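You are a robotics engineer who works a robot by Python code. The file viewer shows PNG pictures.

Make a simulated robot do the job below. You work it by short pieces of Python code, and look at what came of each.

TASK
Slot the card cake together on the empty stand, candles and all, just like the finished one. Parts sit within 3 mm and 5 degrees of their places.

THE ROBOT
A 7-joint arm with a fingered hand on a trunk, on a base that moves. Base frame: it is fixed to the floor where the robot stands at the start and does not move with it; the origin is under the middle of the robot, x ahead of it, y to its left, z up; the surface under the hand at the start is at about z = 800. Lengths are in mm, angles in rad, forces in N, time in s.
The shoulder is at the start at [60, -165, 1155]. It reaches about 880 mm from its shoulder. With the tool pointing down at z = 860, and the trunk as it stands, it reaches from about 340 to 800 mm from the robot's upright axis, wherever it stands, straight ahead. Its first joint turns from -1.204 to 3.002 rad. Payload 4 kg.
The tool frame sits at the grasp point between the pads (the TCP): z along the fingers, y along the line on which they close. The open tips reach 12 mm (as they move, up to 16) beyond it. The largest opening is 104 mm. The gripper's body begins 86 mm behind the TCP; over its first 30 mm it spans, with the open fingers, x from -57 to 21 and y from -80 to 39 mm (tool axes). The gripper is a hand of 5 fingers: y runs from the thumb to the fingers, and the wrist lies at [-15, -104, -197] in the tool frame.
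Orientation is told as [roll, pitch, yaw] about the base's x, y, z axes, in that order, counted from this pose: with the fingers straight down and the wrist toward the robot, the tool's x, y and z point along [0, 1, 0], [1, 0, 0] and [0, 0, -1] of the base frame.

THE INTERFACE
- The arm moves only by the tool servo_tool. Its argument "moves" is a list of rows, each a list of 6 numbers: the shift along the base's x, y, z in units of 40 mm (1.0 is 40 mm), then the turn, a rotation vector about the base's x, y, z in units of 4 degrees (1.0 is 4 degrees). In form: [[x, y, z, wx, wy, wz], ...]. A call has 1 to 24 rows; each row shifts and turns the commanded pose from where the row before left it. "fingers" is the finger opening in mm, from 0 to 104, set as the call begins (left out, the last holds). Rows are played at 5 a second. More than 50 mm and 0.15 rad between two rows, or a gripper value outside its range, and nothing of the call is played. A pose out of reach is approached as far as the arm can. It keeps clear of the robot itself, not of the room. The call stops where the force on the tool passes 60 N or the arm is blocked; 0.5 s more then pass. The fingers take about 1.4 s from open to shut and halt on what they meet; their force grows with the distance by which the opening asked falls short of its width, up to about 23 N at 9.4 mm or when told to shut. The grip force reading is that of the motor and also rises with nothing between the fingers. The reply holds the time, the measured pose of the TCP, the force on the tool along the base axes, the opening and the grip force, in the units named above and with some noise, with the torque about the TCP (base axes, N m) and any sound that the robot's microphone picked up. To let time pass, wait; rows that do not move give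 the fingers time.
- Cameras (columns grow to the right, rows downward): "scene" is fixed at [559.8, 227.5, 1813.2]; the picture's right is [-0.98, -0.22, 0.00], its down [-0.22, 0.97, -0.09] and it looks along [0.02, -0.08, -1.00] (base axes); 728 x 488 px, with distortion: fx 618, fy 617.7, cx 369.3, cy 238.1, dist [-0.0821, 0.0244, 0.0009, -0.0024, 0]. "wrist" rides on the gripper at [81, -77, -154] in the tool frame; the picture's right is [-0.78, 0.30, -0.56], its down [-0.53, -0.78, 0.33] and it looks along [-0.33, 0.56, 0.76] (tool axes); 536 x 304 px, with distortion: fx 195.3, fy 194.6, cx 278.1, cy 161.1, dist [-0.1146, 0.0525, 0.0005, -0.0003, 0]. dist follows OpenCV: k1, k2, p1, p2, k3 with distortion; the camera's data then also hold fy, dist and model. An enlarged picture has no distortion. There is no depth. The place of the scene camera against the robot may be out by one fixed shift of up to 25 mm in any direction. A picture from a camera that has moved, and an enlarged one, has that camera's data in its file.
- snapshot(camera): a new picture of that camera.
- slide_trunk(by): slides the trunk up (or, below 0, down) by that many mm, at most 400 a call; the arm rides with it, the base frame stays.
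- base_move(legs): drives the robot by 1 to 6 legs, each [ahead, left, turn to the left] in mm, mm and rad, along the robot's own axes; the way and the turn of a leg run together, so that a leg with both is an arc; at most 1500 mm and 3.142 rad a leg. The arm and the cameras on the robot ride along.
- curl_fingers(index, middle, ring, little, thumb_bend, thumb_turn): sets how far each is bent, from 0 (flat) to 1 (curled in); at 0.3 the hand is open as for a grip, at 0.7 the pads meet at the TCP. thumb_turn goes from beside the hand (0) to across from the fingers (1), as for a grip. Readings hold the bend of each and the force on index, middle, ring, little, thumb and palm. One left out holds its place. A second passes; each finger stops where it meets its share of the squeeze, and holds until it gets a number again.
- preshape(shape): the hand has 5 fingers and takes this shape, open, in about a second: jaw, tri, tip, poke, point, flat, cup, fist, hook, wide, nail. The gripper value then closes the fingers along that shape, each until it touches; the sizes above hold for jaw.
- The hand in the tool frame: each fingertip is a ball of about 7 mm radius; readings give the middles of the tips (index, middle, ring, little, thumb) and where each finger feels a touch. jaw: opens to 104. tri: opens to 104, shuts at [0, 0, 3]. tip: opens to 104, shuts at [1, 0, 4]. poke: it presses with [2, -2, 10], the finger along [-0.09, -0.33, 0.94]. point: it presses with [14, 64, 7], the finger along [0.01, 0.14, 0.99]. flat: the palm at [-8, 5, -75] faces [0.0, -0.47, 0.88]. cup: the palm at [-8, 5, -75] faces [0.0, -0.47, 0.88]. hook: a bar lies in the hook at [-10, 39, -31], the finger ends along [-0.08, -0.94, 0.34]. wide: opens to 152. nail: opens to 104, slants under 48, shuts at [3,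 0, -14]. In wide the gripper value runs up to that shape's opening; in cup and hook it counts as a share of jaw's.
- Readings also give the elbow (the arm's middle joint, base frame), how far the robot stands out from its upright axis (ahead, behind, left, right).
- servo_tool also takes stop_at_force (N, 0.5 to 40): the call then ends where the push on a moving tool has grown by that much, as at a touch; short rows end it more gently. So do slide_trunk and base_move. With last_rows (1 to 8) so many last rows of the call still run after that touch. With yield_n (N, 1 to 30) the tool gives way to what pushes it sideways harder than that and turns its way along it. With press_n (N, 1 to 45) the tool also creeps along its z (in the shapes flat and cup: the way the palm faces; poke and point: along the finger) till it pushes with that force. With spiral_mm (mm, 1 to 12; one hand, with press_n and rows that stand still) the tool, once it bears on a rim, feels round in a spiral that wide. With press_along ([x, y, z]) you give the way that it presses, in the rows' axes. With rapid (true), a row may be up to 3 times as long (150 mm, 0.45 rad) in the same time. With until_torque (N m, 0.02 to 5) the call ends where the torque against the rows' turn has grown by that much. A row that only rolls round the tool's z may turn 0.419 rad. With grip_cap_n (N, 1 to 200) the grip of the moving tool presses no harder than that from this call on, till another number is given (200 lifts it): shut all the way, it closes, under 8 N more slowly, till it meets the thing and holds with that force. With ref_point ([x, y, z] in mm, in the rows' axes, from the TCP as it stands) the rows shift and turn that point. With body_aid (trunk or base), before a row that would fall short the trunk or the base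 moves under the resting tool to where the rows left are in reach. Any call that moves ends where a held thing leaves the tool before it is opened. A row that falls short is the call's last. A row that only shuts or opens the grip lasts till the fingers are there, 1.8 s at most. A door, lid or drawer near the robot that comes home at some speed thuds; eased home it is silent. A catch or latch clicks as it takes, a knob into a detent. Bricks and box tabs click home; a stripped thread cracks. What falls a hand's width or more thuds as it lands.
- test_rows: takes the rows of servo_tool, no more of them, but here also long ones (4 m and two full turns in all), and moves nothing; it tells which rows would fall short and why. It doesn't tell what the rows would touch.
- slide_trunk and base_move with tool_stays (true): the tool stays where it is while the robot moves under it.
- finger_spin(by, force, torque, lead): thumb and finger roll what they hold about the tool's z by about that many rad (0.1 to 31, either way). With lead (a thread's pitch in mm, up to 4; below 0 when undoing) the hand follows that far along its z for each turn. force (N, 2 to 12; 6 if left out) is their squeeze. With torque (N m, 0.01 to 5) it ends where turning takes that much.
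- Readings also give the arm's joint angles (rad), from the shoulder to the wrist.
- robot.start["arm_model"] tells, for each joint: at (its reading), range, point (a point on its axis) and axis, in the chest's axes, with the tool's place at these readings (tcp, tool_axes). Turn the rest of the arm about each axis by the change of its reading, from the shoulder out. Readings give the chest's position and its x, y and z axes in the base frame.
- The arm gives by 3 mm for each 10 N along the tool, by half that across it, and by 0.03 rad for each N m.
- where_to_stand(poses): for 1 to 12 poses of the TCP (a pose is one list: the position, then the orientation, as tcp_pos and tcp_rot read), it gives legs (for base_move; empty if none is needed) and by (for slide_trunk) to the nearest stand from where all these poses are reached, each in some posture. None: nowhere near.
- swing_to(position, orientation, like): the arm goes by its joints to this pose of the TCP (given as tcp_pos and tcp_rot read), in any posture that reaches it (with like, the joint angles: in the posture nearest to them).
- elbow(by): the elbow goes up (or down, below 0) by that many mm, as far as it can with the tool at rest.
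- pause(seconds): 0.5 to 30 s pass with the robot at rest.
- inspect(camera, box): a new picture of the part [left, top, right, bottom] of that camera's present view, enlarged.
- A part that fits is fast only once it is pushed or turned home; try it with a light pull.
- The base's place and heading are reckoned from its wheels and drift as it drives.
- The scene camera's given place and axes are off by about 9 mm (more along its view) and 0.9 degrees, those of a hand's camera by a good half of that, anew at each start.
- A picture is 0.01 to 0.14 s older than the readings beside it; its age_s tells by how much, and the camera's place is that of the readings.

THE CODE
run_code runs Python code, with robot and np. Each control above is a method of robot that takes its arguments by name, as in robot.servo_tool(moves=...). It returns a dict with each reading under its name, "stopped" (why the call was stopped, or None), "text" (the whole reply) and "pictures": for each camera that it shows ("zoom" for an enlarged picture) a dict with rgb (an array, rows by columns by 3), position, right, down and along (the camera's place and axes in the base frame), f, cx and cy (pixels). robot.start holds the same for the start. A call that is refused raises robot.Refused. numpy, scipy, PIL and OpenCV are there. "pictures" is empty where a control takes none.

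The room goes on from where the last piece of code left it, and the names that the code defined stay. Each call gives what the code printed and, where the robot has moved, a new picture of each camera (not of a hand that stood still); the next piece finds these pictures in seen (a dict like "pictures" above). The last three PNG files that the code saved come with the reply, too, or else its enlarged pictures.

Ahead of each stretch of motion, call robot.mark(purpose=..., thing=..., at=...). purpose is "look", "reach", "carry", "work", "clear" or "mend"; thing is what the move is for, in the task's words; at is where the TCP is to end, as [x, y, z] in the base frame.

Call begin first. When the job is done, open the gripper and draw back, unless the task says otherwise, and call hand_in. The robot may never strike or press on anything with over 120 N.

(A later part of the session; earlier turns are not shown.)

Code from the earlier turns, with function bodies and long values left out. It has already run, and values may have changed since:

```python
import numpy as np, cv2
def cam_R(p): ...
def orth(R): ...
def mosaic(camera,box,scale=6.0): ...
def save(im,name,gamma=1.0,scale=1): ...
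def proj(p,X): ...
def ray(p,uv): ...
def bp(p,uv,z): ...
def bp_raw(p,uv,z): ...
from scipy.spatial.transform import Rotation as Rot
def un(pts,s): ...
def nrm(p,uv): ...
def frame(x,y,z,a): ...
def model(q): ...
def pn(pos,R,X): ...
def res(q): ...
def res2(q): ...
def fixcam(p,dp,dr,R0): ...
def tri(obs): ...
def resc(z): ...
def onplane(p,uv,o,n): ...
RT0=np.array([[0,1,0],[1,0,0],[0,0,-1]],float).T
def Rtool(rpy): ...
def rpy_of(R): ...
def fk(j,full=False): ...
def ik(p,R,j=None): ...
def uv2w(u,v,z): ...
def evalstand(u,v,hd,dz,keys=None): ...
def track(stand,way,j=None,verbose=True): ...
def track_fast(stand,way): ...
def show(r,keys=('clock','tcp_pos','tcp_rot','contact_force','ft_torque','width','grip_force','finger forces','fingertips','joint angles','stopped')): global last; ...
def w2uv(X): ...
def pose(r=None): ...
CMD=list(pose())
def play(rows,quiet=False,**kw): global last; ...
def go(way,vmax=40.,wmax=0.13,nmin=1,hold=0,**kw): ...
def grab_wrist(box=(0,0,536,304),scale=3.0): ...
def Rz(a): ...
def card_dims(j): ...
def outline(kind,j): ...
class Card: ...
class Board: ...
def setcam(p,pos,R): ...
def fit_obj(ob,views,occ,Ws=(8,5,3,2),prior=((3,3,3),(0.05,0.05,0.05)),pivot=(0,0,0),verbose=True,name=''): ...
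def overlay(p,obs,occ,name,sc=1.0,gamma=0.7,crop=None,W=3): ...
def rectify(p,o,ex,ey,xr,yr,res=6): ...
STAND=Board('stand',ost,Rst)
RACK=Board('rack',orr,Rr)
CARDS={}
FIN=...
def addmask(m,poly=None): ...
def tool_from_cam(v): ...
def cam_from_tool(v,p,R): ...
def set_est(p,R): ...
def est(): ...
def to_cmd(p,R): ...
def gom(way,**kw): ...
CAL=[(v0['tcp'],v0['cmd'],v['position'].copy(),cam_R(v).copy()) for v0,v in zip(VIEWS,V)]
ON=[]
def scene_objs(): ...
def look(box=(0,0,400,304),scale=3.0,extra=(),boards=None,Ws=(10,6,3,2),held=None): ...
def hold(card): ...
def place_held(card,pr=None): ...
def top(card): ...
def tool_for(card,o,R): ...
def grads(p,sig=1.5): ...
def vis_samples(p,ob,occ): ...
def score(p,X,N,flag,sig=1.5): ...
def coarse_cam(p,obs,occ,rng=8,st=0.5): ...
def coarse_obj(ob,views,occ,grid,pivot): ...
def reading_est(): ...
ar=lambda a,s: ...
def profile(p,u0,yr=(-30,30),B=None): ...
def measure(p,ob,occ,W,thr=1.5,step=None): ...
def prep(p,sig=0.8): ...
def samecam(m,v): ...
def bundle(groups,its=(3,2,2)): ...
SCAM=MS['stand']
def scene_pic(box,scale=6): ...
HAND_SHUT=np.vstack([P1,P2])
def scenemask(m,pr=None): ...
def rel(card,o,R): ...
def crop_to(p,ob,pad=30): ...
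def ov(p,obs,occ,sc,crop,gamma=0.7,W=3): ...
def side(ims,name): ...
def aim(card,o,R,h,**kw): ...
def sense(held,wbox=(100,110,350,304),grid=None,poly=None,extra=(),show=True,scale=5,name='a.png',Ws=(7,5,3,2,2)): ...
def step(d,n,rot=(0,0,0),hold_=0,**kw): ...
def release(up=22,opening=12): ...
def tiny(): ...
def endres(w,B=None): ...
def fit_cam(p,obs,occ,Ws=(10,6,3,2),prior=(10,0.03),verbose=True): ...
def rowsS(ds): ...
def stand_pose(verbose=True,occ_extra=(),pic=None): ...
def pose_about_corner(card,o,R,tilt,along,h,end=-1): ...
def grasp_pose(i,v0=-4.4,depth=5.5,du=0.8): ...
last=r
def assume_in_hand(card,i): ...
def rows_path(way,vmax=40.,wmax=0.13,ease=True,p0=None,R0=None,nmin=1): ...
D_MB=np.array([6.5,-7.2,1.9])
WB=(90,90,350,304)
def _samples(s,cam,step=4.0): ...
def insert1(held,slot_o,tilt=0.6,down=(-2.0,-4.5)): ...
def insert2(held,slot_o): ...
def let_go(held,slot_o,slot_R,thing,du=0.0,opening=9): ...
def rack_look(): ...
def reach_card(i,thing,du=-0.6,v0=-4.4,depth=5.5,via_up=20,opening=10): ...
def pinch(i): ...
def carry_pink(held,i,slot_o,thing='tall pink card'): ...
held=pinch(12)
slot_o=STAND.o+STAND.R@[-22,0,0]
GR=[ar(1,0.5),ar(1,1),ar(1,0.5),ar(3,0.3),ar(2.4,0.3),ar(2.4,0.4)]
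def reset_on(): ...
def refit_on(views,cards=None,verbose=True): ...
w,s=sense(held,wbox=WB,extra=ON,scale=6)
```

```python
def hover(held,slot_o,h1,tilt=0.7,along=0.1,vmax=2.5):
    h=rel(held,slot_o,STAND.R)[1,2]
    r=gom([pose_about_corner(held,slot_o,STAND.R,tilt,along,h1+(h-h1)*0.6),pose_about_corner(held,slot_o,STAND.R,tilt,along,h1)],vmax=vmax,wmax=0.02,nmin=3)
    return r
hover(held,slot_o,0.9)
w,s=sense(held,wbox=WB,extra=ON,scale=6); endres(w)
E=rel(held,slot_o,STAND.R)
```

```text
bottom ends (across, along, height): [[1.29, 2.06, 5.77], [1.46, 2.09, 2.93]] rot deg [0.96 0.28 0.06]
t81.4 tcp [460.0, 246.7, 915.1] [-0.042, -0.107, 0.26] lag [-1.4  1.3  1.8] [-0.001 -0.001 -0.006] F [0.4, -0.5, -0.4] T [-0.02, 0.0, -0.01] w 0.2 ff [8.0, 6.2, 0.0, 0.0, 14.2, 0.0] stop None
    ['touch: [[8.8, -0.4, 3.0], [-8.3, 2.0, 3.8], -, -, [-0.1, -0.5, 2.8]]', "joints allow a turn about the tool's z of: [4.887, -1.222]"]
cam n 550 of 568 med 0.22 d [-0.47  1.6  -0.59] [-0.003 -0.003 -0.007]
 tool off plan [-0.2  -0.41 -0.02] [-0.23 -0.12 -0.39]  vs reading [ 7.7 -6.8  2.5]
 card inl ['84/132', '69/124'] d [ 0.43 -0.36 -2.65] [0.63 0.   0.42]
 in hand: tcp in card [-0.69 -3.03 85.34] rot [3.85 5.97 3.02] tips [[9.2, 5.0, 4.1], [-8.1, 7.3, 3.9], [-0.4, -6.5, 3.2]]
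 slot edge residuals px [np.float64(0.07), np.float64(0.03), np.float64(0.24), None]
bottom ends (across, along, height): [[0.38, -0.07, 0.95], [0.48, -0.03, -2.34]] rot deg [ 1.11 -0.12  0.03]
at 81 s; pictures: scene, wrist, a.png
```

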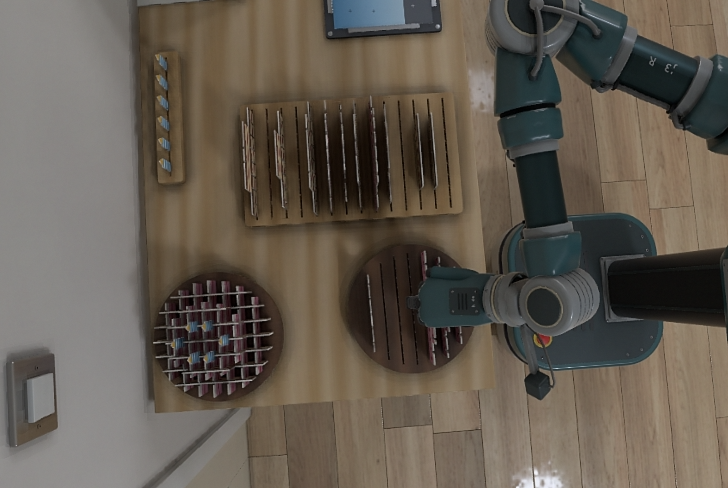

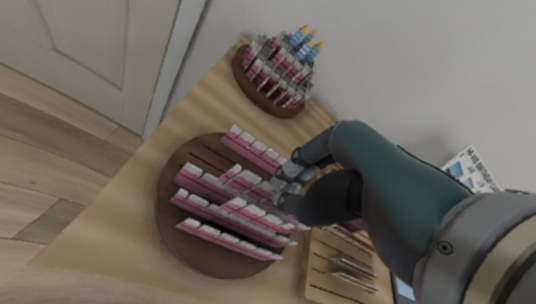

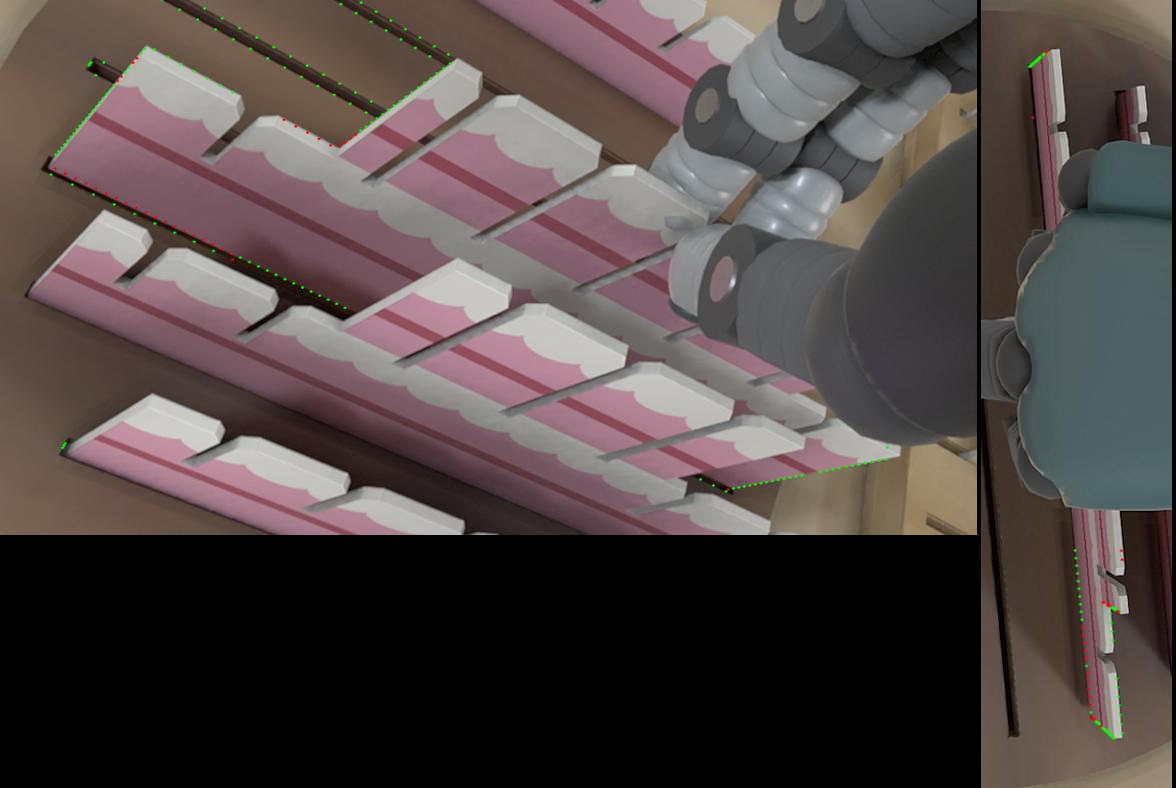

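```python
_measure0=measure
def measure(p,ob,occ,W,thr=1.5,step=None):
    m=_measure0(p,ob,occ,W,thr,step)
    return m
def inliers(ob,views,occ):
    t=0
    for p in views:
        m=measure(p,ob,occ,3)
        if m: t+=(np.exp(-0.5*(m['off']/0.6)**2)*m['w']).sum()
    return t
def fit_best(ob,views,occ,pivot,scheds=((3,2,2),(5,3,2,2),(8,5,3,2,2)),name='',**kw):
    o0,R0=ob.o.copy(),ob.R.copy(); best=None
    for Ws in scheds:
        for first in (views,views[:1]):
            ob.o,ob.R=o0.copy(),R0.copy()
            if first is not views: fit_obj(ob,first,occ,Ws=Ws,pivot=pivot,verbose=False,prior=((0.5,0.5,0.5),(0.05,0.05,0.05)))
            fit_obj(ob,views,occ,Ws=Ws if first is views else (3,2,2),pivot=pivot,verbose=False,**kw); sc=inliers(ob,views,occ)
            if best is None or sc>best[0]: best=(sc,ob.o.copy(),ob.R.copy())
    ob.o,ob.R=best[1:]
    ms=[measure(p,ob,occ,3) for p in views]; pv=np.array(pivot,float)
    print(name,'inl',[f"{(np.abs(m['off'])<0.8).sum()}/{m['n']}" if m else None for m in ms],'d',((ob.o+ob.R@pv-o0-R0@pv)@R0).round(2),np.degrees(Rot.from_matrix(R0.T@ob.R).as_rotvec()).round(2))
def scene_box(ob,pad=(20,15)):
    P=outline(ob.kind,ob.j); X=np.c_[np.zeros(len(P)),P]@ob.R.T+ob.o; d=(X-SCAM['position'])@cam_R(SCAM).T; n=d[:,:2]/d[:,2:]; uv=n*618*(1-0.082*(n**2).sum(1,keepdims=True))+[369.3,238.1]
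    return (uv[:,0].min()-pad[0],uv[:,1].min()-pad[1],uv[:,0].max()+pad[0],uv[:,1].max()+pad[1])
def sense(held,wbox=(100,110,350,304),grid=None,poly=None,extra=(),show=True,scale=5,name='a.png',sc=0.8):
    pr0=est()
    w=addmask(grab_wrist(wbox,scale),HAND_SHUT if poly is None else poly); cam_from_tool(w,*pr0); place_held(held)
    occ=scene_objs()+[held]
    coarse_cam(w,[STAND,RACK]+list(extra),occ,rng=4,st=0.4)
    fit_cam(w,[STAND,RACK]+list(extra),occ,Ws=(5,3,2,2),prior=(5,0.02))
    set_est(*tool_from_cam(w)); place_held(held); CAL.append((w['tcp'],w['cmd'],w['position'].copy(),cam_R(w).copy()))
    print(' tool off plan',((est()[0]-pr0[0])@STAND.R).round(2),np.degrees(Rot.from_matrix(est()[1]@pr0[1].T).as_rotvec()@STAND.R).round(2),' vs reading',(est()[0]-pose()[0]).round(1))
    s=scenemask(scene_pic(scene_box(held)))
    pv=(est()[0]+est()[1]@[0,0,3.5]-held.o)@held.R
    nm=' card'
    if grid is not None:
        d=coarse_obj(held,[w,s],scene_objs(),grid,pv); nm=' coarse %s'%d[0].round(1)
    fit_best(held,[w,s],scene_objs(),pv,name=nm)
    held.prev=(held.ho.copy(),held.hR.copy()); hold(held)
    print(' in hand: tcp in card',((est()[0]-held.o)@held.R).round(2),'rot',np.degrees(Rot.from_matrix(RT0@held.hR).as_rotvec()).round(2))
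    if show: side([ov(w,[held,STAND],scene_objs()+[held],sc,crop_to(w,held,50)),ov(s,[held],scene_objs(),sc,crop_to(s,held,50))],name)
    else: tiny()
    return w,s
held.ho,held.hR=held.prev
w,s=sense(held,wbox=WB,extra=ON,scale=6); endres(w)
E=rel(held,slot_o,STAND.R)
```

```text
cam n 555 of 571 med 0.22 d [-0.4 -0.  -0. ] [ 0. -0.  0.]
 tool off plan [ 0. -0. -0.] [ 0. -0.  0.]  vs reading [ 7.7 -6.8  2.5]
 card inl ['127/131', '25/124'] d [-0.14  0.07  0.02] [0.39 0.12 0.86]
 in hand: tcp in card [-0.12 -3.51 82.67] rot [3.63 6.07 3.48]
 slot edge residuals px [np.float64(0.07), np.float64(-0.02), np.float64(0.18), None]
bottom ends (across, along, height): [[-1.06, -0.02, 3.25], [0.34, 0.0, 0.67]] rot deg [ 0.87 -0.    0.47]
at 81 s; pictures: a.png
```

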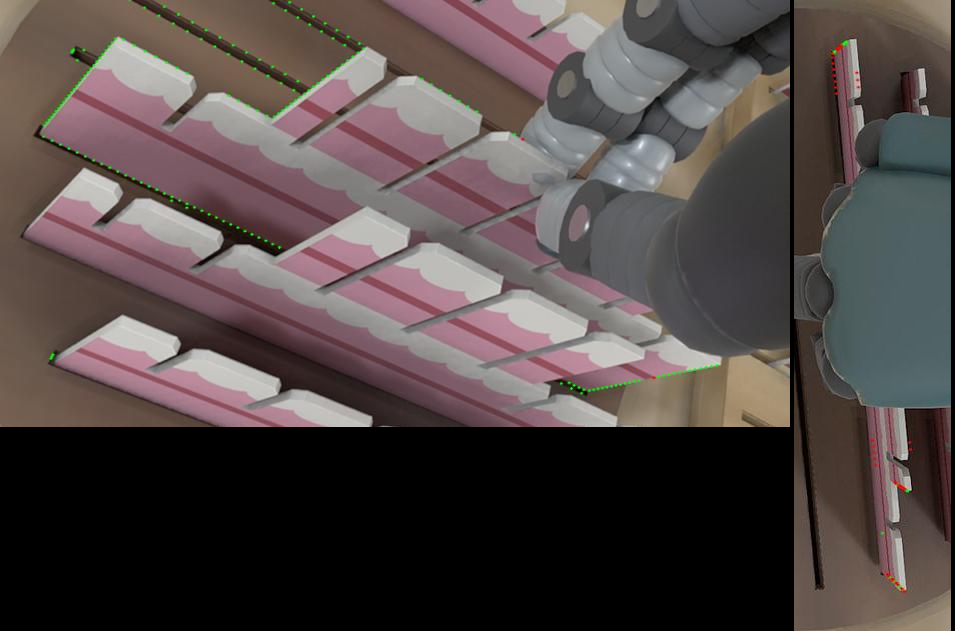

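```python
so=stand_pose(occ_extra=[held]); slot_o=STAND.o+STAND.R@[-22,0,0]
import copy
h2=copy.copy(held); pv=(est()[0]+est()[1]@[0,0,3.5]-held.o)@held.R
print(coarse_obj(h2,[so],scene_objs(),[ar(2,0.25),ar(1,0.5),[0],ar(0.6,0.3),ar(1,0.25),ar(1.2,0.2)],pv))
fit_obj(h2,[so],scene_objs(),Ws=(3,2,2),pivot=pv,prior=((3,3,0.01),(0.003,0.05,0.05))); rel(h2,slot_o,STAND.R)
w2=addmask(grab_wrist((60,20,400,304),5),HAND_SHUT); cam_from_tool(w2,*est())
for obs in ([STAND]+ON,[RACK]+list(CARDS.values())+FIN,FIN):
    cam_from_tool(w2,*est()); fit_cam(w2,obs,scene_objs()+[held],Ws=(5,3,2,2),prior=(5,0.02)); p_,R_=tool_from_cam(w2)
    print(((p_-est()[0])@STAND.R).round(2),np.degrees(Rot.from_matrix(R_@est()[1].T).as_rotvec()@STAND.R).round(2))
cam_from_tool(w2,*est())
side([ov(w2,scene_objs()+[STAND,RACK],scene_objs()+[held],0.8,(300,0,1700,1450)),ov(so,[h2,STAND]+ON,scene_objs()+[h2],0.8,(200,50,800,900))],'a.png')
```

```text
stand coarse [ 0.6 -0.3  0.   0.   0.  -0. ] inl ['106/155'] d [-0.6   0.34 -0.  ] [ 0.   -0.   -0.01]
stand moved since start [-0.17  1.29 -0.  ] [ 0.  -0.  -0.6]
(array([-0.5, -0.5,  0. , -0.3, -0.5, -0.8]), np.float64(92.14965504448938))
 inl ['104/119'] d [0.64 0.41 0.  ] [-0.21  0.15  0.  ]
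bottom ends (across, along, height): [[0.85, -0.94, 2.46], [-0.08, -0.94, 1.39]] rot deg [ 0.36 -0.35 -0.31]
cam n 331 of 344 med 0.12 d [-0.18  0.14 -0.01] [-0.001 -0.001  0.001]
[-0.04  0.11  0.1 ] [-0.05 -0.02  0.03]
cam n 1951 of 2410 med 0.41 d [-0.11  0.04 -0.1 ] [-0.    -0.     0.001]
[-0.01  0.1  -0.07] [-0.01 -0.01  0.03]
cam n 1397 of 1658 med 0.38 d [-0.2   0.61 -0.16] [-0.002 -0.001 -0.   ]
[-0.01  0.38  0.02] [-0.1  -0.01 -0.01]
at 81 s; pictures: a.png
```

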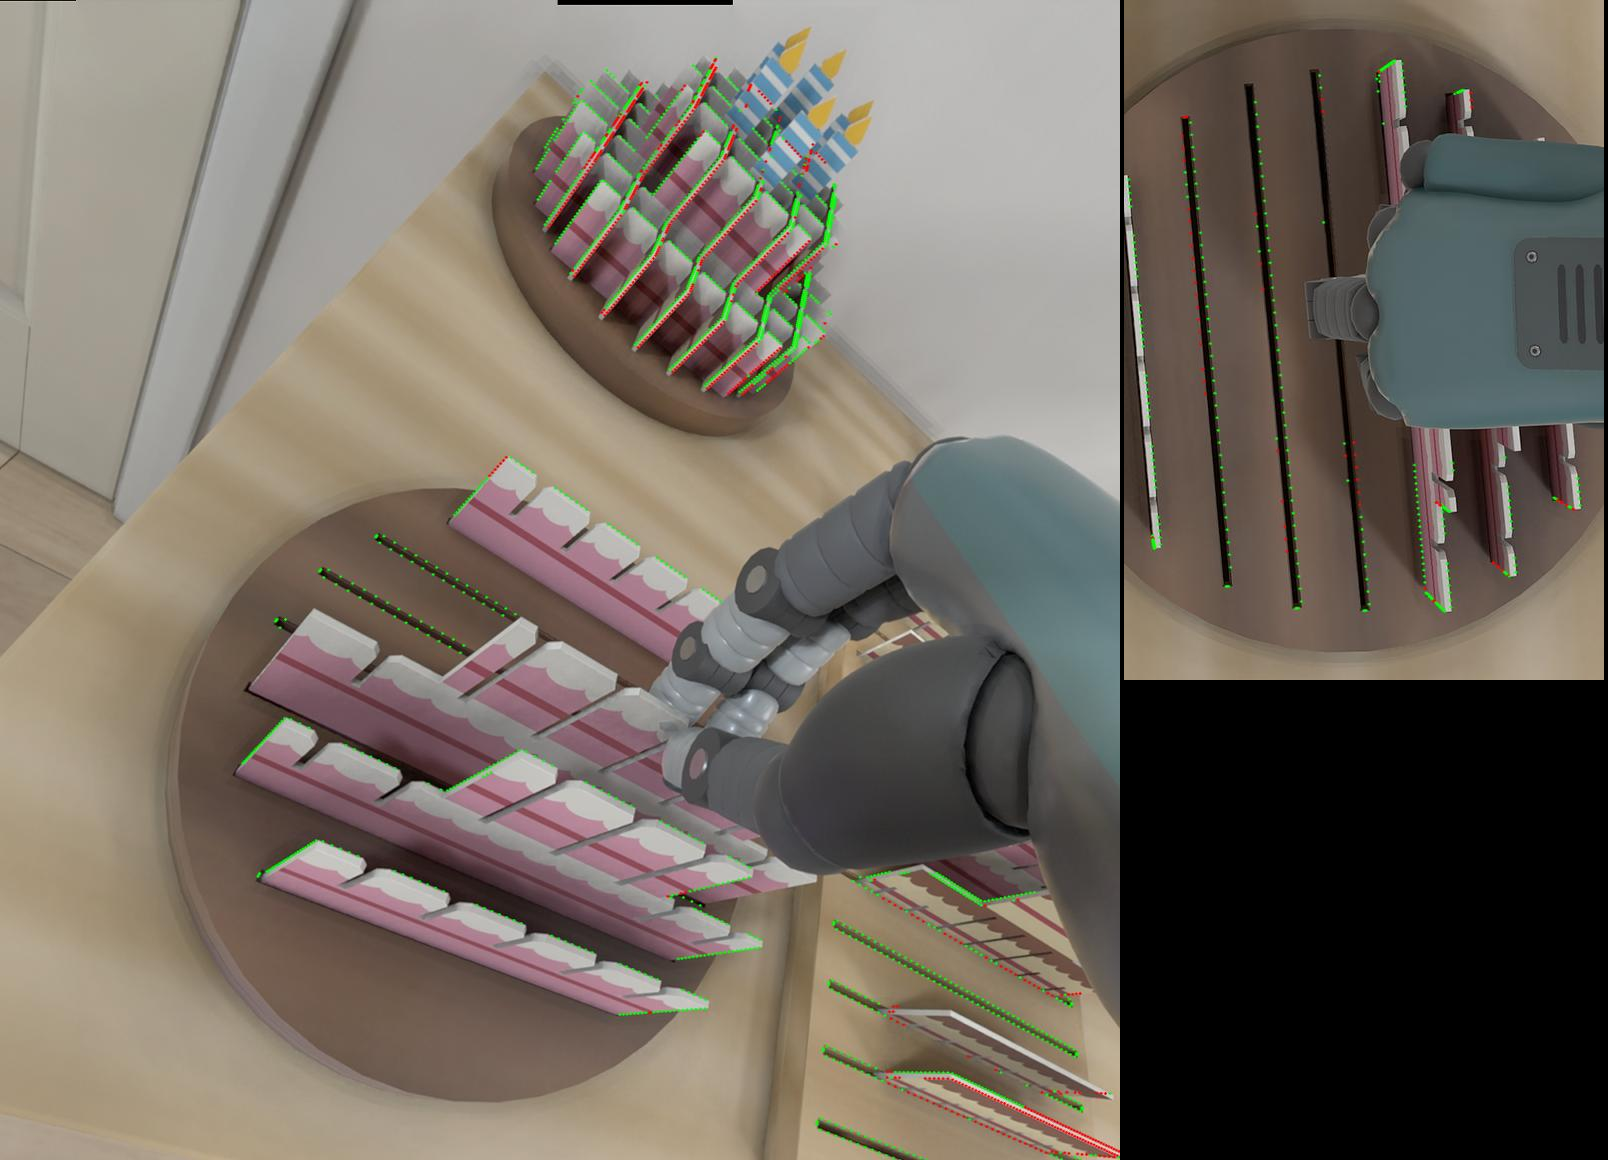

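```python
r=robot.pause(seconds=0.5); show(r)
w,s=sense(held,wbox=WB,extra=ON,scale=6); endres(w)
E=rel(held,slot_o,STAND.R)
```

```text
clock: 81.9 | tcp_pos: [460.0, 246.9, 914.9] | tcp_rot: [-0.042, -0.107, 0.26] | contact_force: [-1.1, 0.6, -0.4] | ft_torque: [0.0, 0.0, -0.02] | width: 0.2 | grip_force: 14.8 | finger forces: [7.9, 6.2, 0.0, 0.0, 14.1, 0.0] | fingertips: [[9.1, 3.9, 3.2], [-8.6, 6.2, 3.3], [-25.3, -4.1, -65.1], [-36.4, -5.7, -71.3], [-0.1, -5.9, 2.4]] | joint angles: [1.525, 0.565, -1.71, 2.238, -2.445, 1.627, -1.422] | stopped: None
cam n 542 of 561 med 0.21 d [-0.01  0.05 -0.3 ] [-0.001  0.    -0.   ]
 tool off plan [ 0.06  0.31 -0.26] [-0.04  0.01 -0.02]  vs reading [ 7.7 -6.7  2.4]
 card inl ['101/106', '106/123'] d [-0.5   0.16  0.29] [ 0.49 -0.11  2.21]
 in hand: tcp in card [ 0.39 -3.65 82.38] rot [4.24 5.91 5.66]
 slot edge residuals px [np.float64(0.07), np.float64(-0.0), np.float64(0.2), np.float64(0.56)]
bottom ends (across, along, height): [[-4.79, 1.0, 4.0], [3.16, 1.23, 0.08]] rot deg [ 1.32 -0.12  2.67]
at 82 s; pictures: scene, wrist, a.png
```

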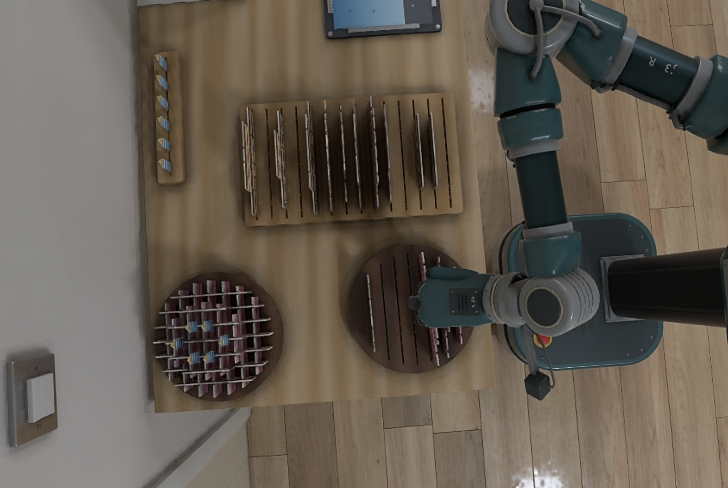

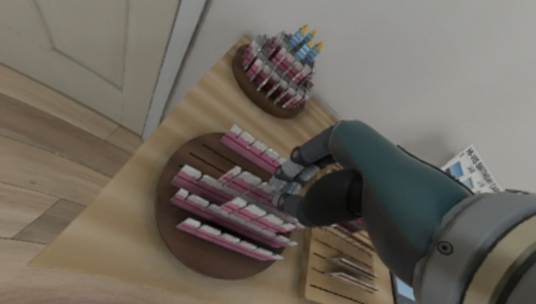

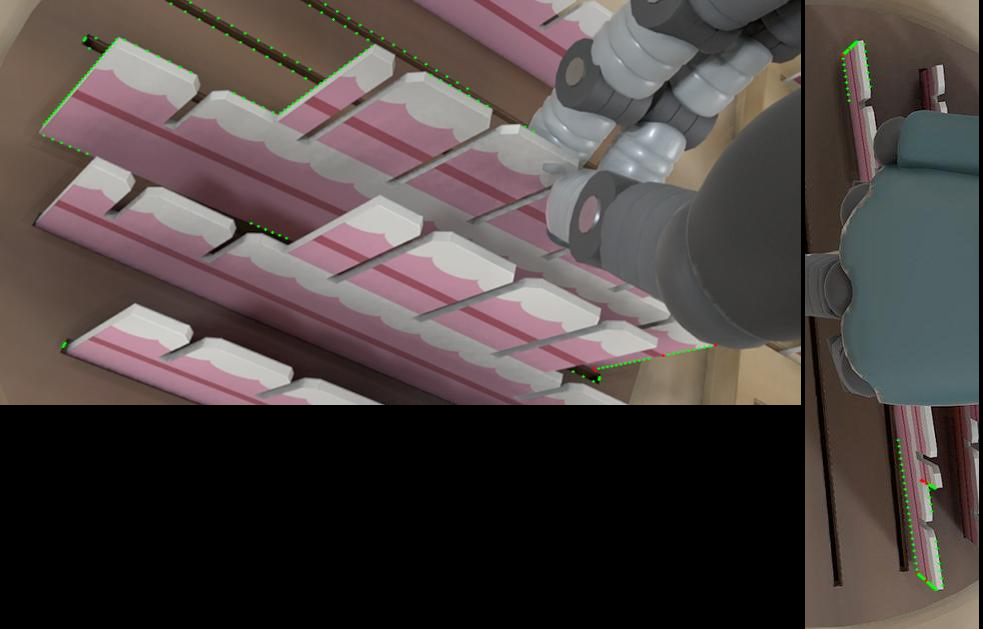

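```python
r=gom([pose_about_corner(held,slot_o,STAND.R,0.9,0.2,3.0),pose_about_corner(held,slot_o,STAND.R,0.8,0.1,1.2)],vmax=2.5,wmax=0.02,hold=2); print(r['fingertips'],r['bend'])
w,s=sense(held,wbox=WB,extra=ON,scale=6); endres(w)
E=rel(held,slot_o,STAND.R)
```

```text
t83.4 tcp [461.6, 247.2, 915.7] [-0.048, -0.106, 0.22] lag [-0.7  1.7  2. ] [ 0.003 -0.001  0.   ] F [-0.8, 0.3, 0.4] T [0.02, 0.0, 0.01] w 0.2 ff [8.0, 6.2, 0.0, 0.1, 14.3, 0.0] stop None
    ['mean force: [-0.15, -0.14, 0.08]', 'touch: [[9.4, -0.2, 2.9], [-10.0, 1.6, 3.2], -, -, [0.0, -1.2, 3.5]]', "joints allow a turn about the tool's z of: [4.887, -1.222]"]
[[9.1, 3.9, 3.2], [-8.6, 6.2, 3.3], [-25.3, -4.1, -65.1], [-36.4, -5.7, -71.3], [-0.1, -5.9, 2.4]] [0.71, 0.7, 1.0, 1.0, 0.71, 1.0]
cam n 580 of 588 med 0.2 d [-0.54 -0.82  0.86] [0.002 0.001 0.005]
 tool off plan [-0.11 -0.34  0.54] [0.14 0.04 0.28]  vs reading [ 6.9 -7.3  2.6]
 card inl ['92/113', '83/104'] d [0.08 0.12 0.26] [ 1.02 -0.47  0.54]
 in hand: tcp in card [ 0.34 -3.71 82.12] rot [5.31 5.47 6.12]
 slot edge residuals px [np.float64(0.08), np.float64(0.01), np.float64(0.17), np.float64(0.53)]
bottom ends (across, along, height): [[-0.64, 1.62, 6.22], [1.78, 1.74, 0.39]] rot deg [ 1.96 -0.43  0.81]
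at 83 s; pictures: scene, wrist, a.png
```

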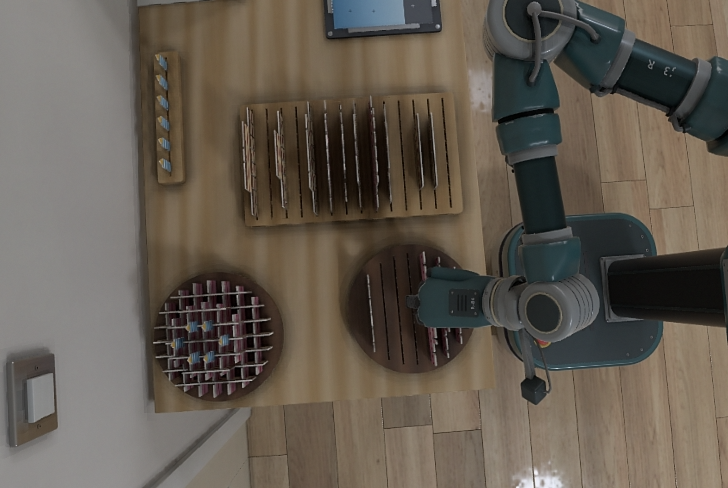

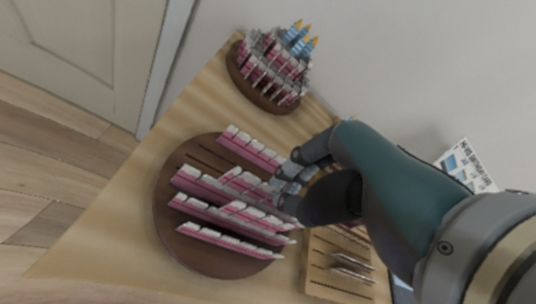

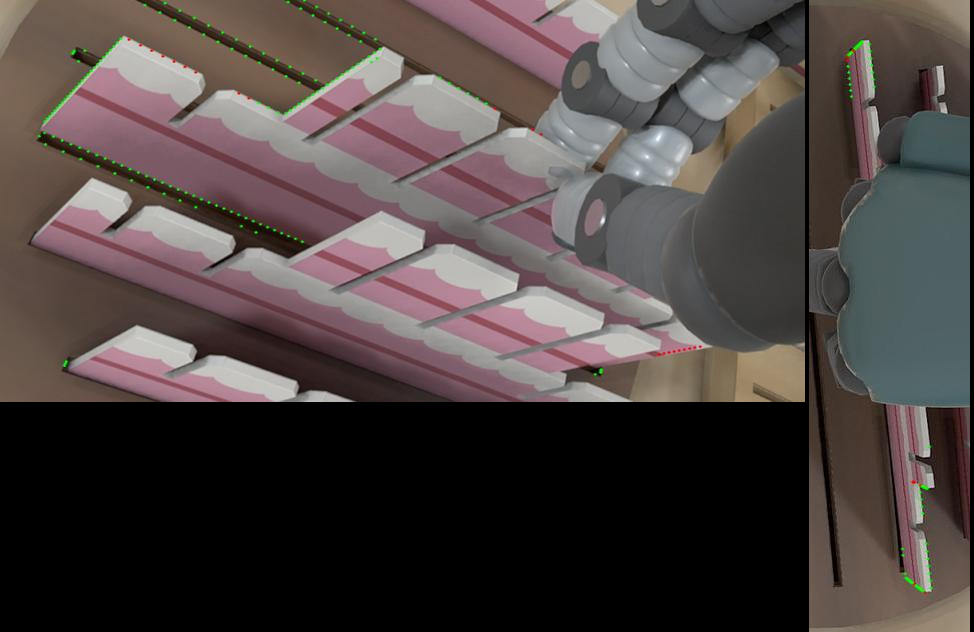

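```python
r=play(rowsS([(-0.6,-1.0,1.2),(-0.3,-0.4,1.0),(0,0,0),(0,0,0),(0,0,0)]),grip_cap_n=9); print(r['fingertips'],r['bend'])
w,s=sense(held,wbox=WB,extra=ON,scale=5,grid=GR); E=rel(held,slot_o,STAND.R)
r=robot.pause(seconds=0.5); show(r)
w,s=sense(held,wbox=WB,extra=ON,scale=6); E=rel(held,slot_o,STAND.R)
```

```text
t84.5 tcp [461.7, 246.4, 918.0] [-0.048, -0.106, 0.219] lag [-0.1  2.5  2.1] [ 0.003 -0.001 -0.001] F [0.1, -0.2, -0.6] T [0.03, -0.02, 0.02] w 0.2 ff [4.8, 3.8, 0.1, 0.1, 8.6, 0.1] stop None
    ['mean force: [0.13, -0.24, -0.12]', 'touch: [[8.7, -0.1, 2.4], [-8.8, 1.9, 3.2], -, -, [-0.2, -1.4, 3.6]]', "joints allow a turn about the tool's z of: [4.887, -1.222]"]
[[8.5, 4.4, 3.8], [-9.0, 6.8, 3.8], [-25.3, -4.1, -65.1], [-36.4, -5.7, -71.3], [-0.9, -5.4, 2.9]] [0.7, 0.7, 1.0, 1.0, 0.7, 1.0]
cam n 577 of 591 med 0.2 d [-0.42  0.06 -0.  ] [ 0.001  0.    -0.   ]
 tool off plan [-0.29  0.62 -0.06] [ 0.03 -0.   -0.02]  vs reading [ 5.9 -7.6  2.4]
 coarse [-0.5  0.   0.  -1.2 -1.5 -2.4] inl ['129/132', '89/116'] d [ 0.58 -0.18 -0.96] [ 0.1   0.36 -0.09]
 in hand: tcp in card [ 0.3  -3.58 83.08] rot [4.16 4.38 3.63]
bottom ends (across, along, height): [[3.96, -0.96, 5.82], [-1.13, -0.86, 2.99]] rot deg [ 0.93 -1.54 -1.73]
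clock: 85.0 | tcp_pos: [461.7, 246.4, 918.0] | tcp_rot: [-0.048, -0.106, 0.219] | contact_force: [0.1, -1.0, 0.0] | ft_torque: [0.0, 0.0, 0.0] | width: 0.2 | grip_force: 8.5 | finger forces: [4.7, 3.7, 0.1, 0.1, 8.3, 0.0] | fingertips: [[7.8, 5.5, 4.5], [-9.0, 6.8, 3.8], [-25.3, -4.1, -65.1], [-36.4, -5.7, -71.3], [0.0, -6.6, 2.5]] | joint angles: [1.529, 0.548, -1.702, 2.231, -2.423, 1.669, -1.395] | stopped: None
cam n 600 of 608 med 0.2 d [-0.46  0.11 -0.18] [-0.001 -0.    -0.   ]
 tool off plan [ 0.    0.03 -0.09] [-0.04 -0.01 -0.  ]  vs reading [ 5.9 -7.6  2.3]
 card inl ['127/131', '107/124'] d [-0.04 -0.06 -0.11] [ 0.03 -0.19  0.38]
 in hand: tcp in card [ 0.35 -3.52 83.19] rot [4.22 4.18 4.  ]
bottom ends (across, along, height): [[3.66, -0.99, 5.6], [-0.3, -0.92, 2.82]] rot deg [ 0.91 -1.75 -1.35]
at 85 s; pictures: scene, wrist, a.png
```

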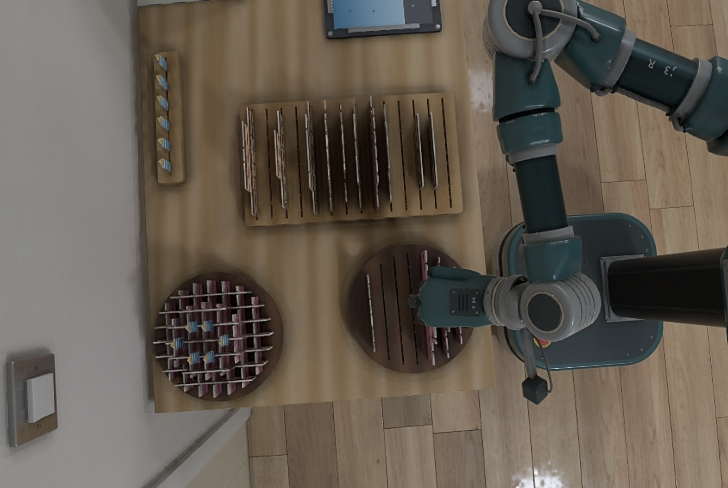

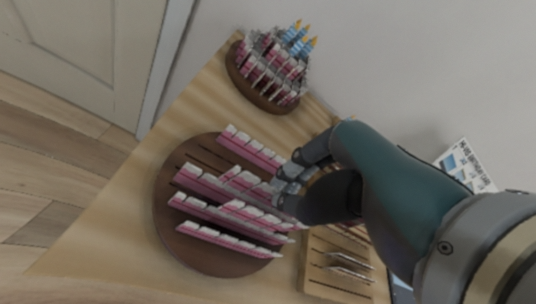

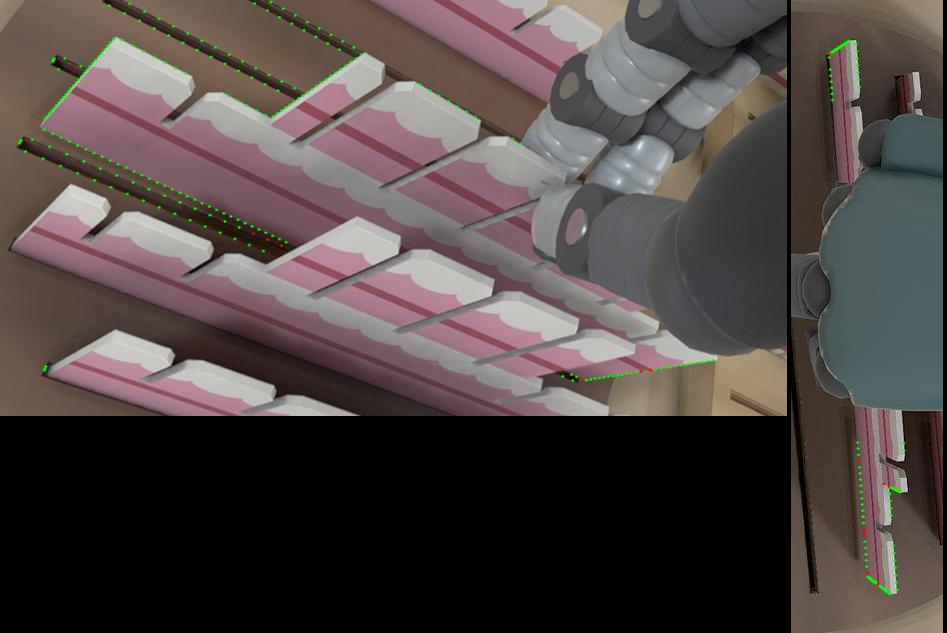

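```python
hover(held,slot_o,1.2,tilt=0.9,along=0.2)
w,s=sense(held,wbox=WB,extra=ON,scale=6); E=rel(held,slot_o,STAND.R)
```

```text
bottom ends (across, along, height): [[3.66, -0.99, 5.6], [-0.3, -0.92, 2.82]] rot deg [ 0.91 -1.75 -1.35]
t86.3 tcp [462.2, 246.8, 917.2] [-0.052, -0.073, 0.239] lag [-0.5  1.4  2.9] [ 0.001  0.001 -0.005] F [0.4, 0.4, -0.7] T [0.02, 0.0, 0.03] w 0.2 ff [4.8, 3.6, 0.0, 0.1, 8.4, 0.1] stop None
    ['touch: [[7.6, -0.2, 3.5], [-8.6, 2.3, 3.3], -, -, [-0.6, -0.7, 2.9]]', "joints allow a turn about the tool's z of: [4.887, -1.222]"]
cam n 595 of 605 med 0.2 d [0.89 0.26 0.12] [ 0.     0.002 -0.004]
 tool off plan [ 0.35 -0.24 -0.08] [ 0.05  0.08 -0.21]  vs reading [ 6.7 -6.6  1.4]
 card inl ['127/130', '94/122'] d [-0.02 -0.01  0.02] [ 0.03 -0.12  0.08]
 in hand: tcp in card [ 0.38 -3.51 83.17] rot [4.25 4.05 4.07]
bottom ends (across, along, height): [[0.61, 0.06, 3.94], [0.21, 0.08, 1.03]] rot deg [ 0.98 -0.05 -0.14]
at 86 s; pictures: scene, wrist, a.png
```

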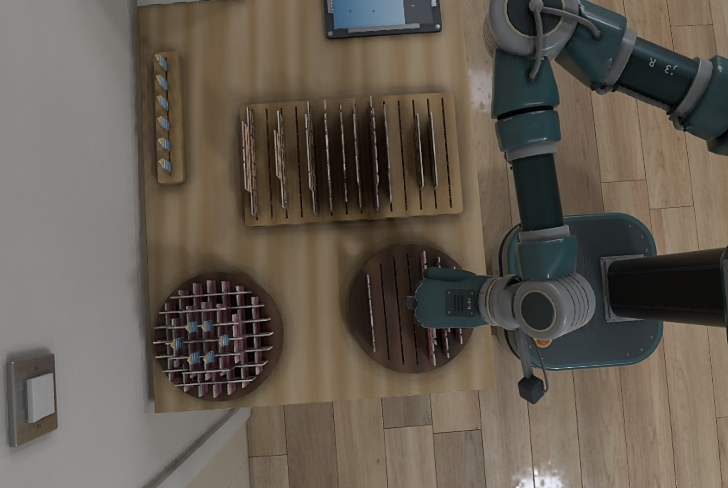

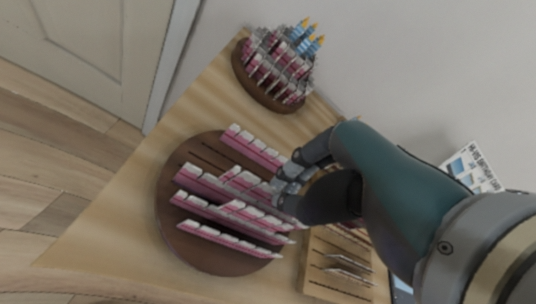

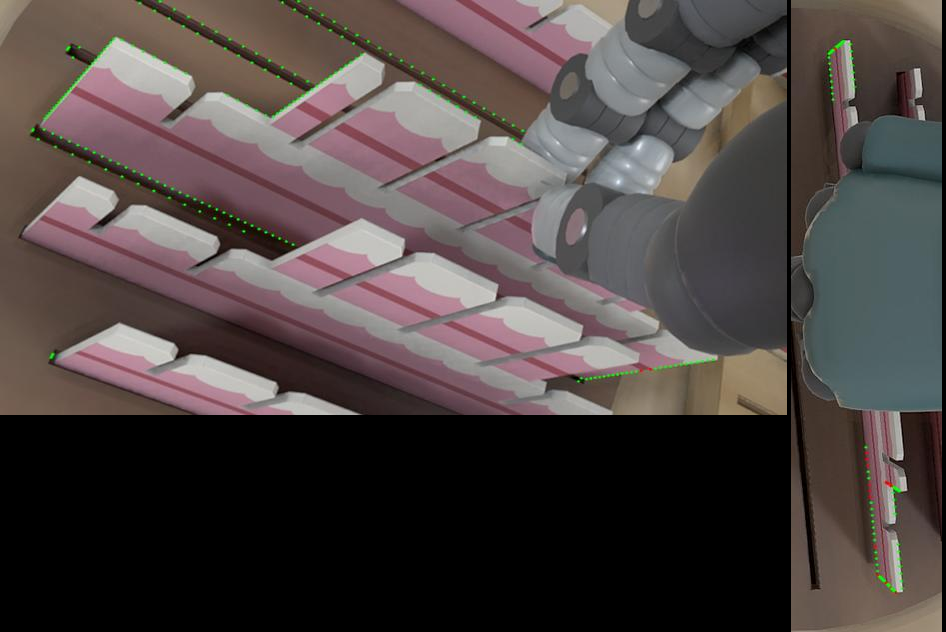

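```python
r=insert1(held,slot_o,tilt=0.9,down=(-2.5,-5.0))
w,s=sense(held,wbox=WB,extra=ON,scale=6); E=rel(held,slot_o,STAND.R)
```

```text
bottom ends (across, along, height): [[0.61, 0.06, 3.94], [0.21, 0.08, 1.03]] rot deg [ 0.98 -0.05 -0.14]
t88.2 tcp [460.9, 247.3, 909.0] [-0.059, -0.071, 0.249] lag [-1.3  1.6  1.4] [0.001 0.003 0.002] F [-1.1, 0.6, -0.1] T [-0.03, -0.01, 0.03] w 0.2 ff [4.9, 3.4, 0.1, 0.0, 8.4, 0.1] stop None
    ['touch: [[8.5, 0.9, 2.9], [-9.1, 1.4, 3.0], -, -, [0.0, -1.2, 3.1]]', "joints allow a turn about the tool's z of: [4.887, -1.222]"]
cam n 587 of 603 med 0.2 d [-0.53 -0.39 -0.11] [-0.001  0.002  0.007]
 tool off plan [-0.7   0.09 -0.24] [-0.01  0.1   0.38]  vs reading [ 6.8 -6.9  2.7]
 card inl ['87/90', '57/89'] d [-0.15  0.07  0.31] [ 0.02 -0.51 -0.32]
 in hand: tcp in card [ 0.56 -3.58 82.86] rot [4.28 3.55 3.74]
bottom ends (across, along, height): [[-0.3, 0.01, -3.31], [-0.12, 0.02, -4.95]] rot deg [ 0.55 -0.41  0.06]
at 88 s; pictures: scene, wrist, a.png
```

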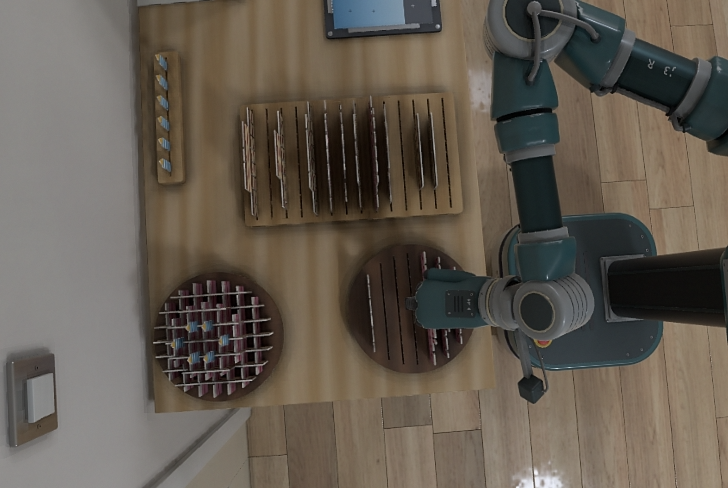

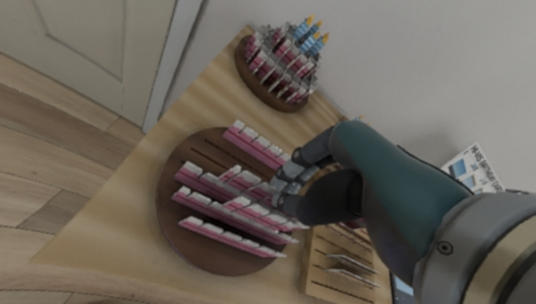

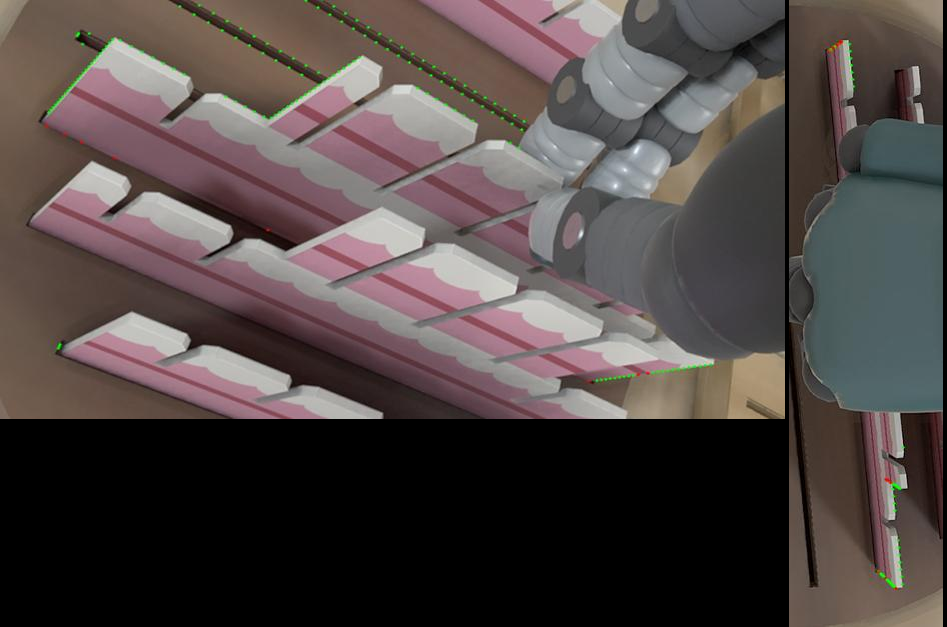

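```python
r=insert2(held,slot_o)
w,s=sense(held,wbox=WB,extra=ON,scale=5,show=False); E=rel(held,slot_o,STAND.R)
assert E[:,2].max()<-8.5
RH=Rot.from_rotvec(np.radians([0,-4.5,0.0])).as_matrix()
let_go(held,slot_o,STAND.R,'tall pink card',du=1.5,opening=8)
v=reach_card(5,'middle pink card',v0=0.0,depth=6.0,du=-0.9,opening=None)
```

```text
bottom ends (across, along, height): [[-0.3, 0.01, -3.31], [-0.12, 0.02, -4.95]] rot deg [ 0.55 -0.41  0.06]
t90.0 tcp [462.3, 249.2, 903.7] [-0.069, -0.073, 0.25] lag [-0.5  2.5  1.9] [ 0.003 -0.005  0.003] F [-0.1, -0.4, 1.0] T [-0.01, -0.01, -0.02] w 0.2 ff [4.8, 3.8, 0.0, 0.0, 8.5, 0.0] stop None
    ['touch: [[7.5, 0.0, 2.7], [-9.1, 2.9, 2.7], -, -, [0.6, -1.6, 2.7]]', "joints allow a turn about the tool's z of: [4.887, -1.222]"]
cam n 553 of 584 med 0.24 d [-1.55 -0.73 -0.13] [ 0.004 -0.005  0.001]
 tool off plan [0.59 0.6  0.11] [ 0.15 -0.33  0.04]  vs reading [ 6.4 -7.1  2.3]
 card inl ['80/84', '63/82'] d [ 0.12 -0.25 -0.01] [-0.07  0.82 -0.08]
 in hand: tcp in card [ 0.39 -3.34 82.86] rot [4.18 4.37 3.69]
bottom ends (across, along, height): [[0.03, 0.38, -9.77], [-0.09, 0.38, -9.99]] rot deg [ 0.07  0.49 -0.04]
t92.4 tcp [463.5, 248.8, 924.8] [-0.069, -0.073, 0.25] lag [-0.7  1.6  1. ] [ 0.003 -0.005  0.003] F [1.2, -0.2, 0.8] T [-0.02, -0.02, 0.0] w 7.4 ff [0.1, 0.0, 0.1, 0.0, 0.1, 0.1] stop None
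    ["joints allow a turn about the tool's z of: [4.887, -1.222]"]
t94.5 tcp [593.6, 32.2, 918.5] [-0.005, -0.08, 0.288] lag [-1.6  1.4  2.8] [-0.003 -0.005  0.002] F [-0.1, -0.1, 0.2] T [-0.02, -0.02, 0.0] w 7.4 ff [0.0, 0.0, 0.0, 0.0, 0.1, 0.0] stop None
    ["joints allow a turn about the tool's z of: [5.585, -0.524]"]
stand coarse [ 0.2 -0.3  0.   0.   0.  -0.3] inl ['118/182'] d [-0.22  0.3   0.  ] [ 0.  -0.   0.3]
stand moved since start [-0.2   1.29 -0.  ] [ 0.   -0.   -0.59]
  P [-43.93   0.24  -0.02] [ 0.   -0.13 -0.  ]
  P [-21.9    0.24   0.03] [ 0.   -0.14  0.  ]
cam n 1380 of 1573 med 0.4 d [ 0.02 -1.11 -1.24] [ 0.001  0.001 -0.001]
target inl ['66/68'] d [ 0.11 -0.06 -0.01] [-0.12 -0.06 -0.03]
    [-0.05 -0.32 -2.18] [ 0.17 -1.98 -0.02] tips [[8.6, 11.2, 4.4], [-8.4, 11.1, 4.0], [-1.0, -12.6, 3.2]]
t96.2 tcp [595.0, 34.5, 898.5] [-0.004, -0.078, 0.288] lag [-1.3  1.3  0.8] [-0.005 -0.005  0.001] F [1.1, 0.7, 0.0] T [-0.01, 0.0, -0.01] w 7.4 ff [0.0, 0.0, 0.0, 0.0, 0.0, 0.1] stop None
    ["joints allow a turn about the tool's z of: [5.585, -0.524]"]
cam n 1276 of 1471 med 0.37 d [ 0.1   1.95 -0.63] [-0.003 -0.001 -0.001]
off target [ 0.52  1.28 -0.38]
at 96 s; pictures: scene, wrist, a.png
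```

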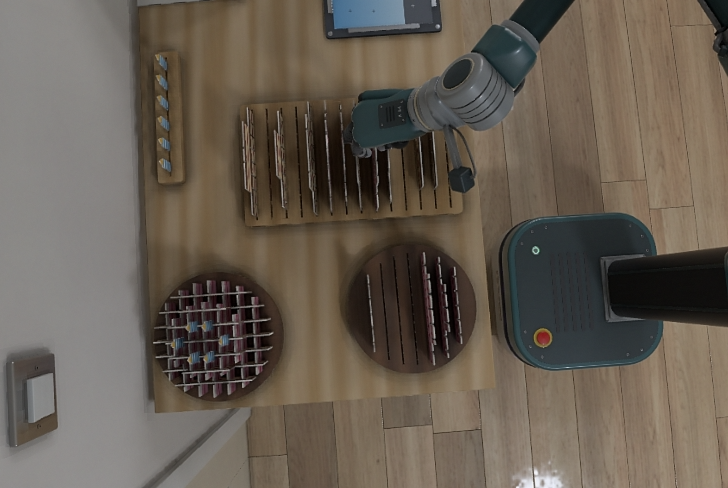

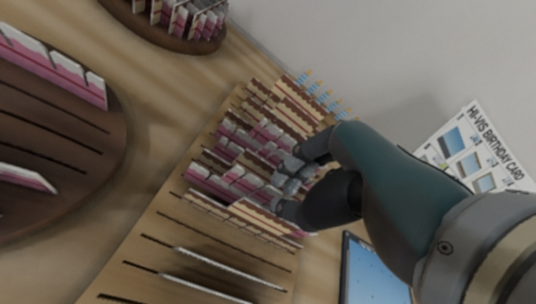

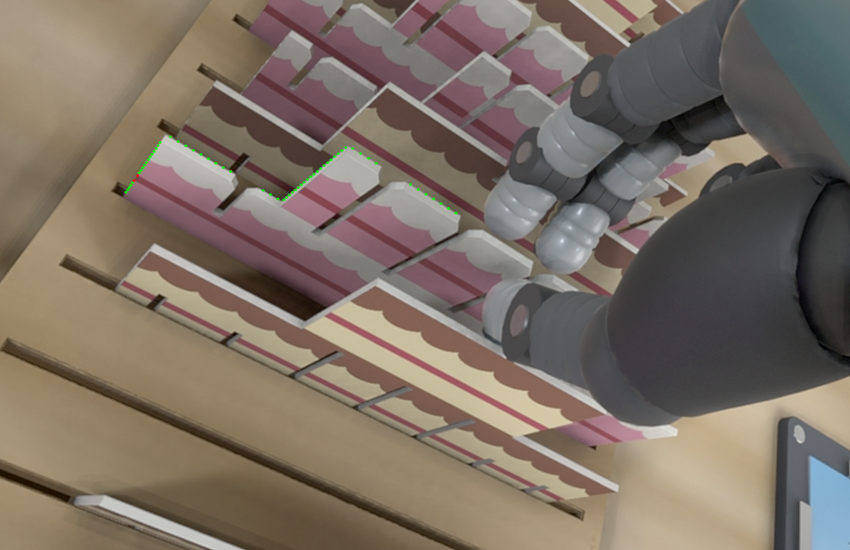

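```python
def pinch(i,v0=0.0,cap=9):
    c=CARDS[i]; dv=v0-((est()[0]-c.o)@c.R)[1]
    if abs(dv)>0.6: play([np.r_[RACK.R@[0,dv,0]/40,0,0,0].tolist()],quiet=True)
    r=play([[0]*6]*3,fingers=0,grip_cap_n=cap); print(r['fingertips'])
    h=CARDS.pop(i); h.zmin=None; assume_in_hand(h,i)
    return h
held=pinch(5); slot_o=STAND.o+STAND.R@[0,0,0]
r=carry_pink(held,5,slot_o,'middle pink card')
GR=[ar(1,0.5),ar(1,1),ar(1,1),ar(4,0.33),ar(2.4,0.3),ar(3.6,0.4)]
w,s=sense(held,wbox=WB,grid=GR,extra=ON); endres(w)
E=rel(held,slot_o,STAND.R)
```

```text
t98.8 tcp [596.7, 34.5, 899.8] [-0.004, -0.078, 0.288] lag [0.  2.5 2.1] [-0.005 -0.005  0.001] F [0.4, -0.7, -0.2] T [0.01, 0.0, -0.01] w 0.4 ff [3.7, 3.6, 0.0, 0.0, 7.4, 0.0] stop None
    ['mean force: [-0.05, -0.14, -0.05]', 'touch: [[8.7, 0.6, 2.5], [-9.4, 0.8, 2.6], -, -, [0.0, -0.9, 3.0]]', "joints allow a turn about the tool's z of: [5.585, -0.524]"]
[[9.8, 5.9, 4.5], [-9.1, 6.1, 3.6], [-25.2, -7.0, -63.1], [-35.6, -6.8, -68.6], [-0.3, -6.1, 2.1]]
t102.3 tcp [480.0, 258.1, 923.6] [0.004, -0.076, 0.303] lag [-2.2  1.6  3.5] [ 0.002 -0.001 -0.006] F [0.6, -0.1, -1.2] T [0.03, -0.04, 0.03] w 0.3 ff [3.6, 3.4, 0.0, 0.0, 7.3, 0.1] stop None
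    ['touch: [[9.1, 1.2, 2.4], [-8.4, 0.5, 3.0], -, -, [0.5, -1.2, 3.2]]', "joints allow a turn about the tool's z of: [4.887, -1.047]"]
cam n 611 of 629 med 0.38 d [-0.26  0.31 -0.56] [-0.001 -0.    -0.   ]
 tool off plan [ 0.78  0.67 -0.48] [-0.08  0.02 -0.01]  vs reading [ 7.  -6.3  1.4]
 coarse [-1.  -1.   0.   0.3  0.3 -0. ] inl ['106/110', '87/104'] d [ 0.38  0.46 -0.54] [-0.55 -0.07 -0.07]
 in hand: tcp in card [-0.04  0.28 82.5 ] rot [-0.07  4.71 -0.03]
 slot edge residuals px [np.float64(-0.03), np.float64(0.09), np.float64(-0.36), None]
bottom ends (across, along, height): [[-0.34, 0.36, 9.65], [-1.62, 0.37, 9.38]] rot deg [ 0.09  0.37 -0.41]
at 102 s; pictures: scene, wrist, a.png
```

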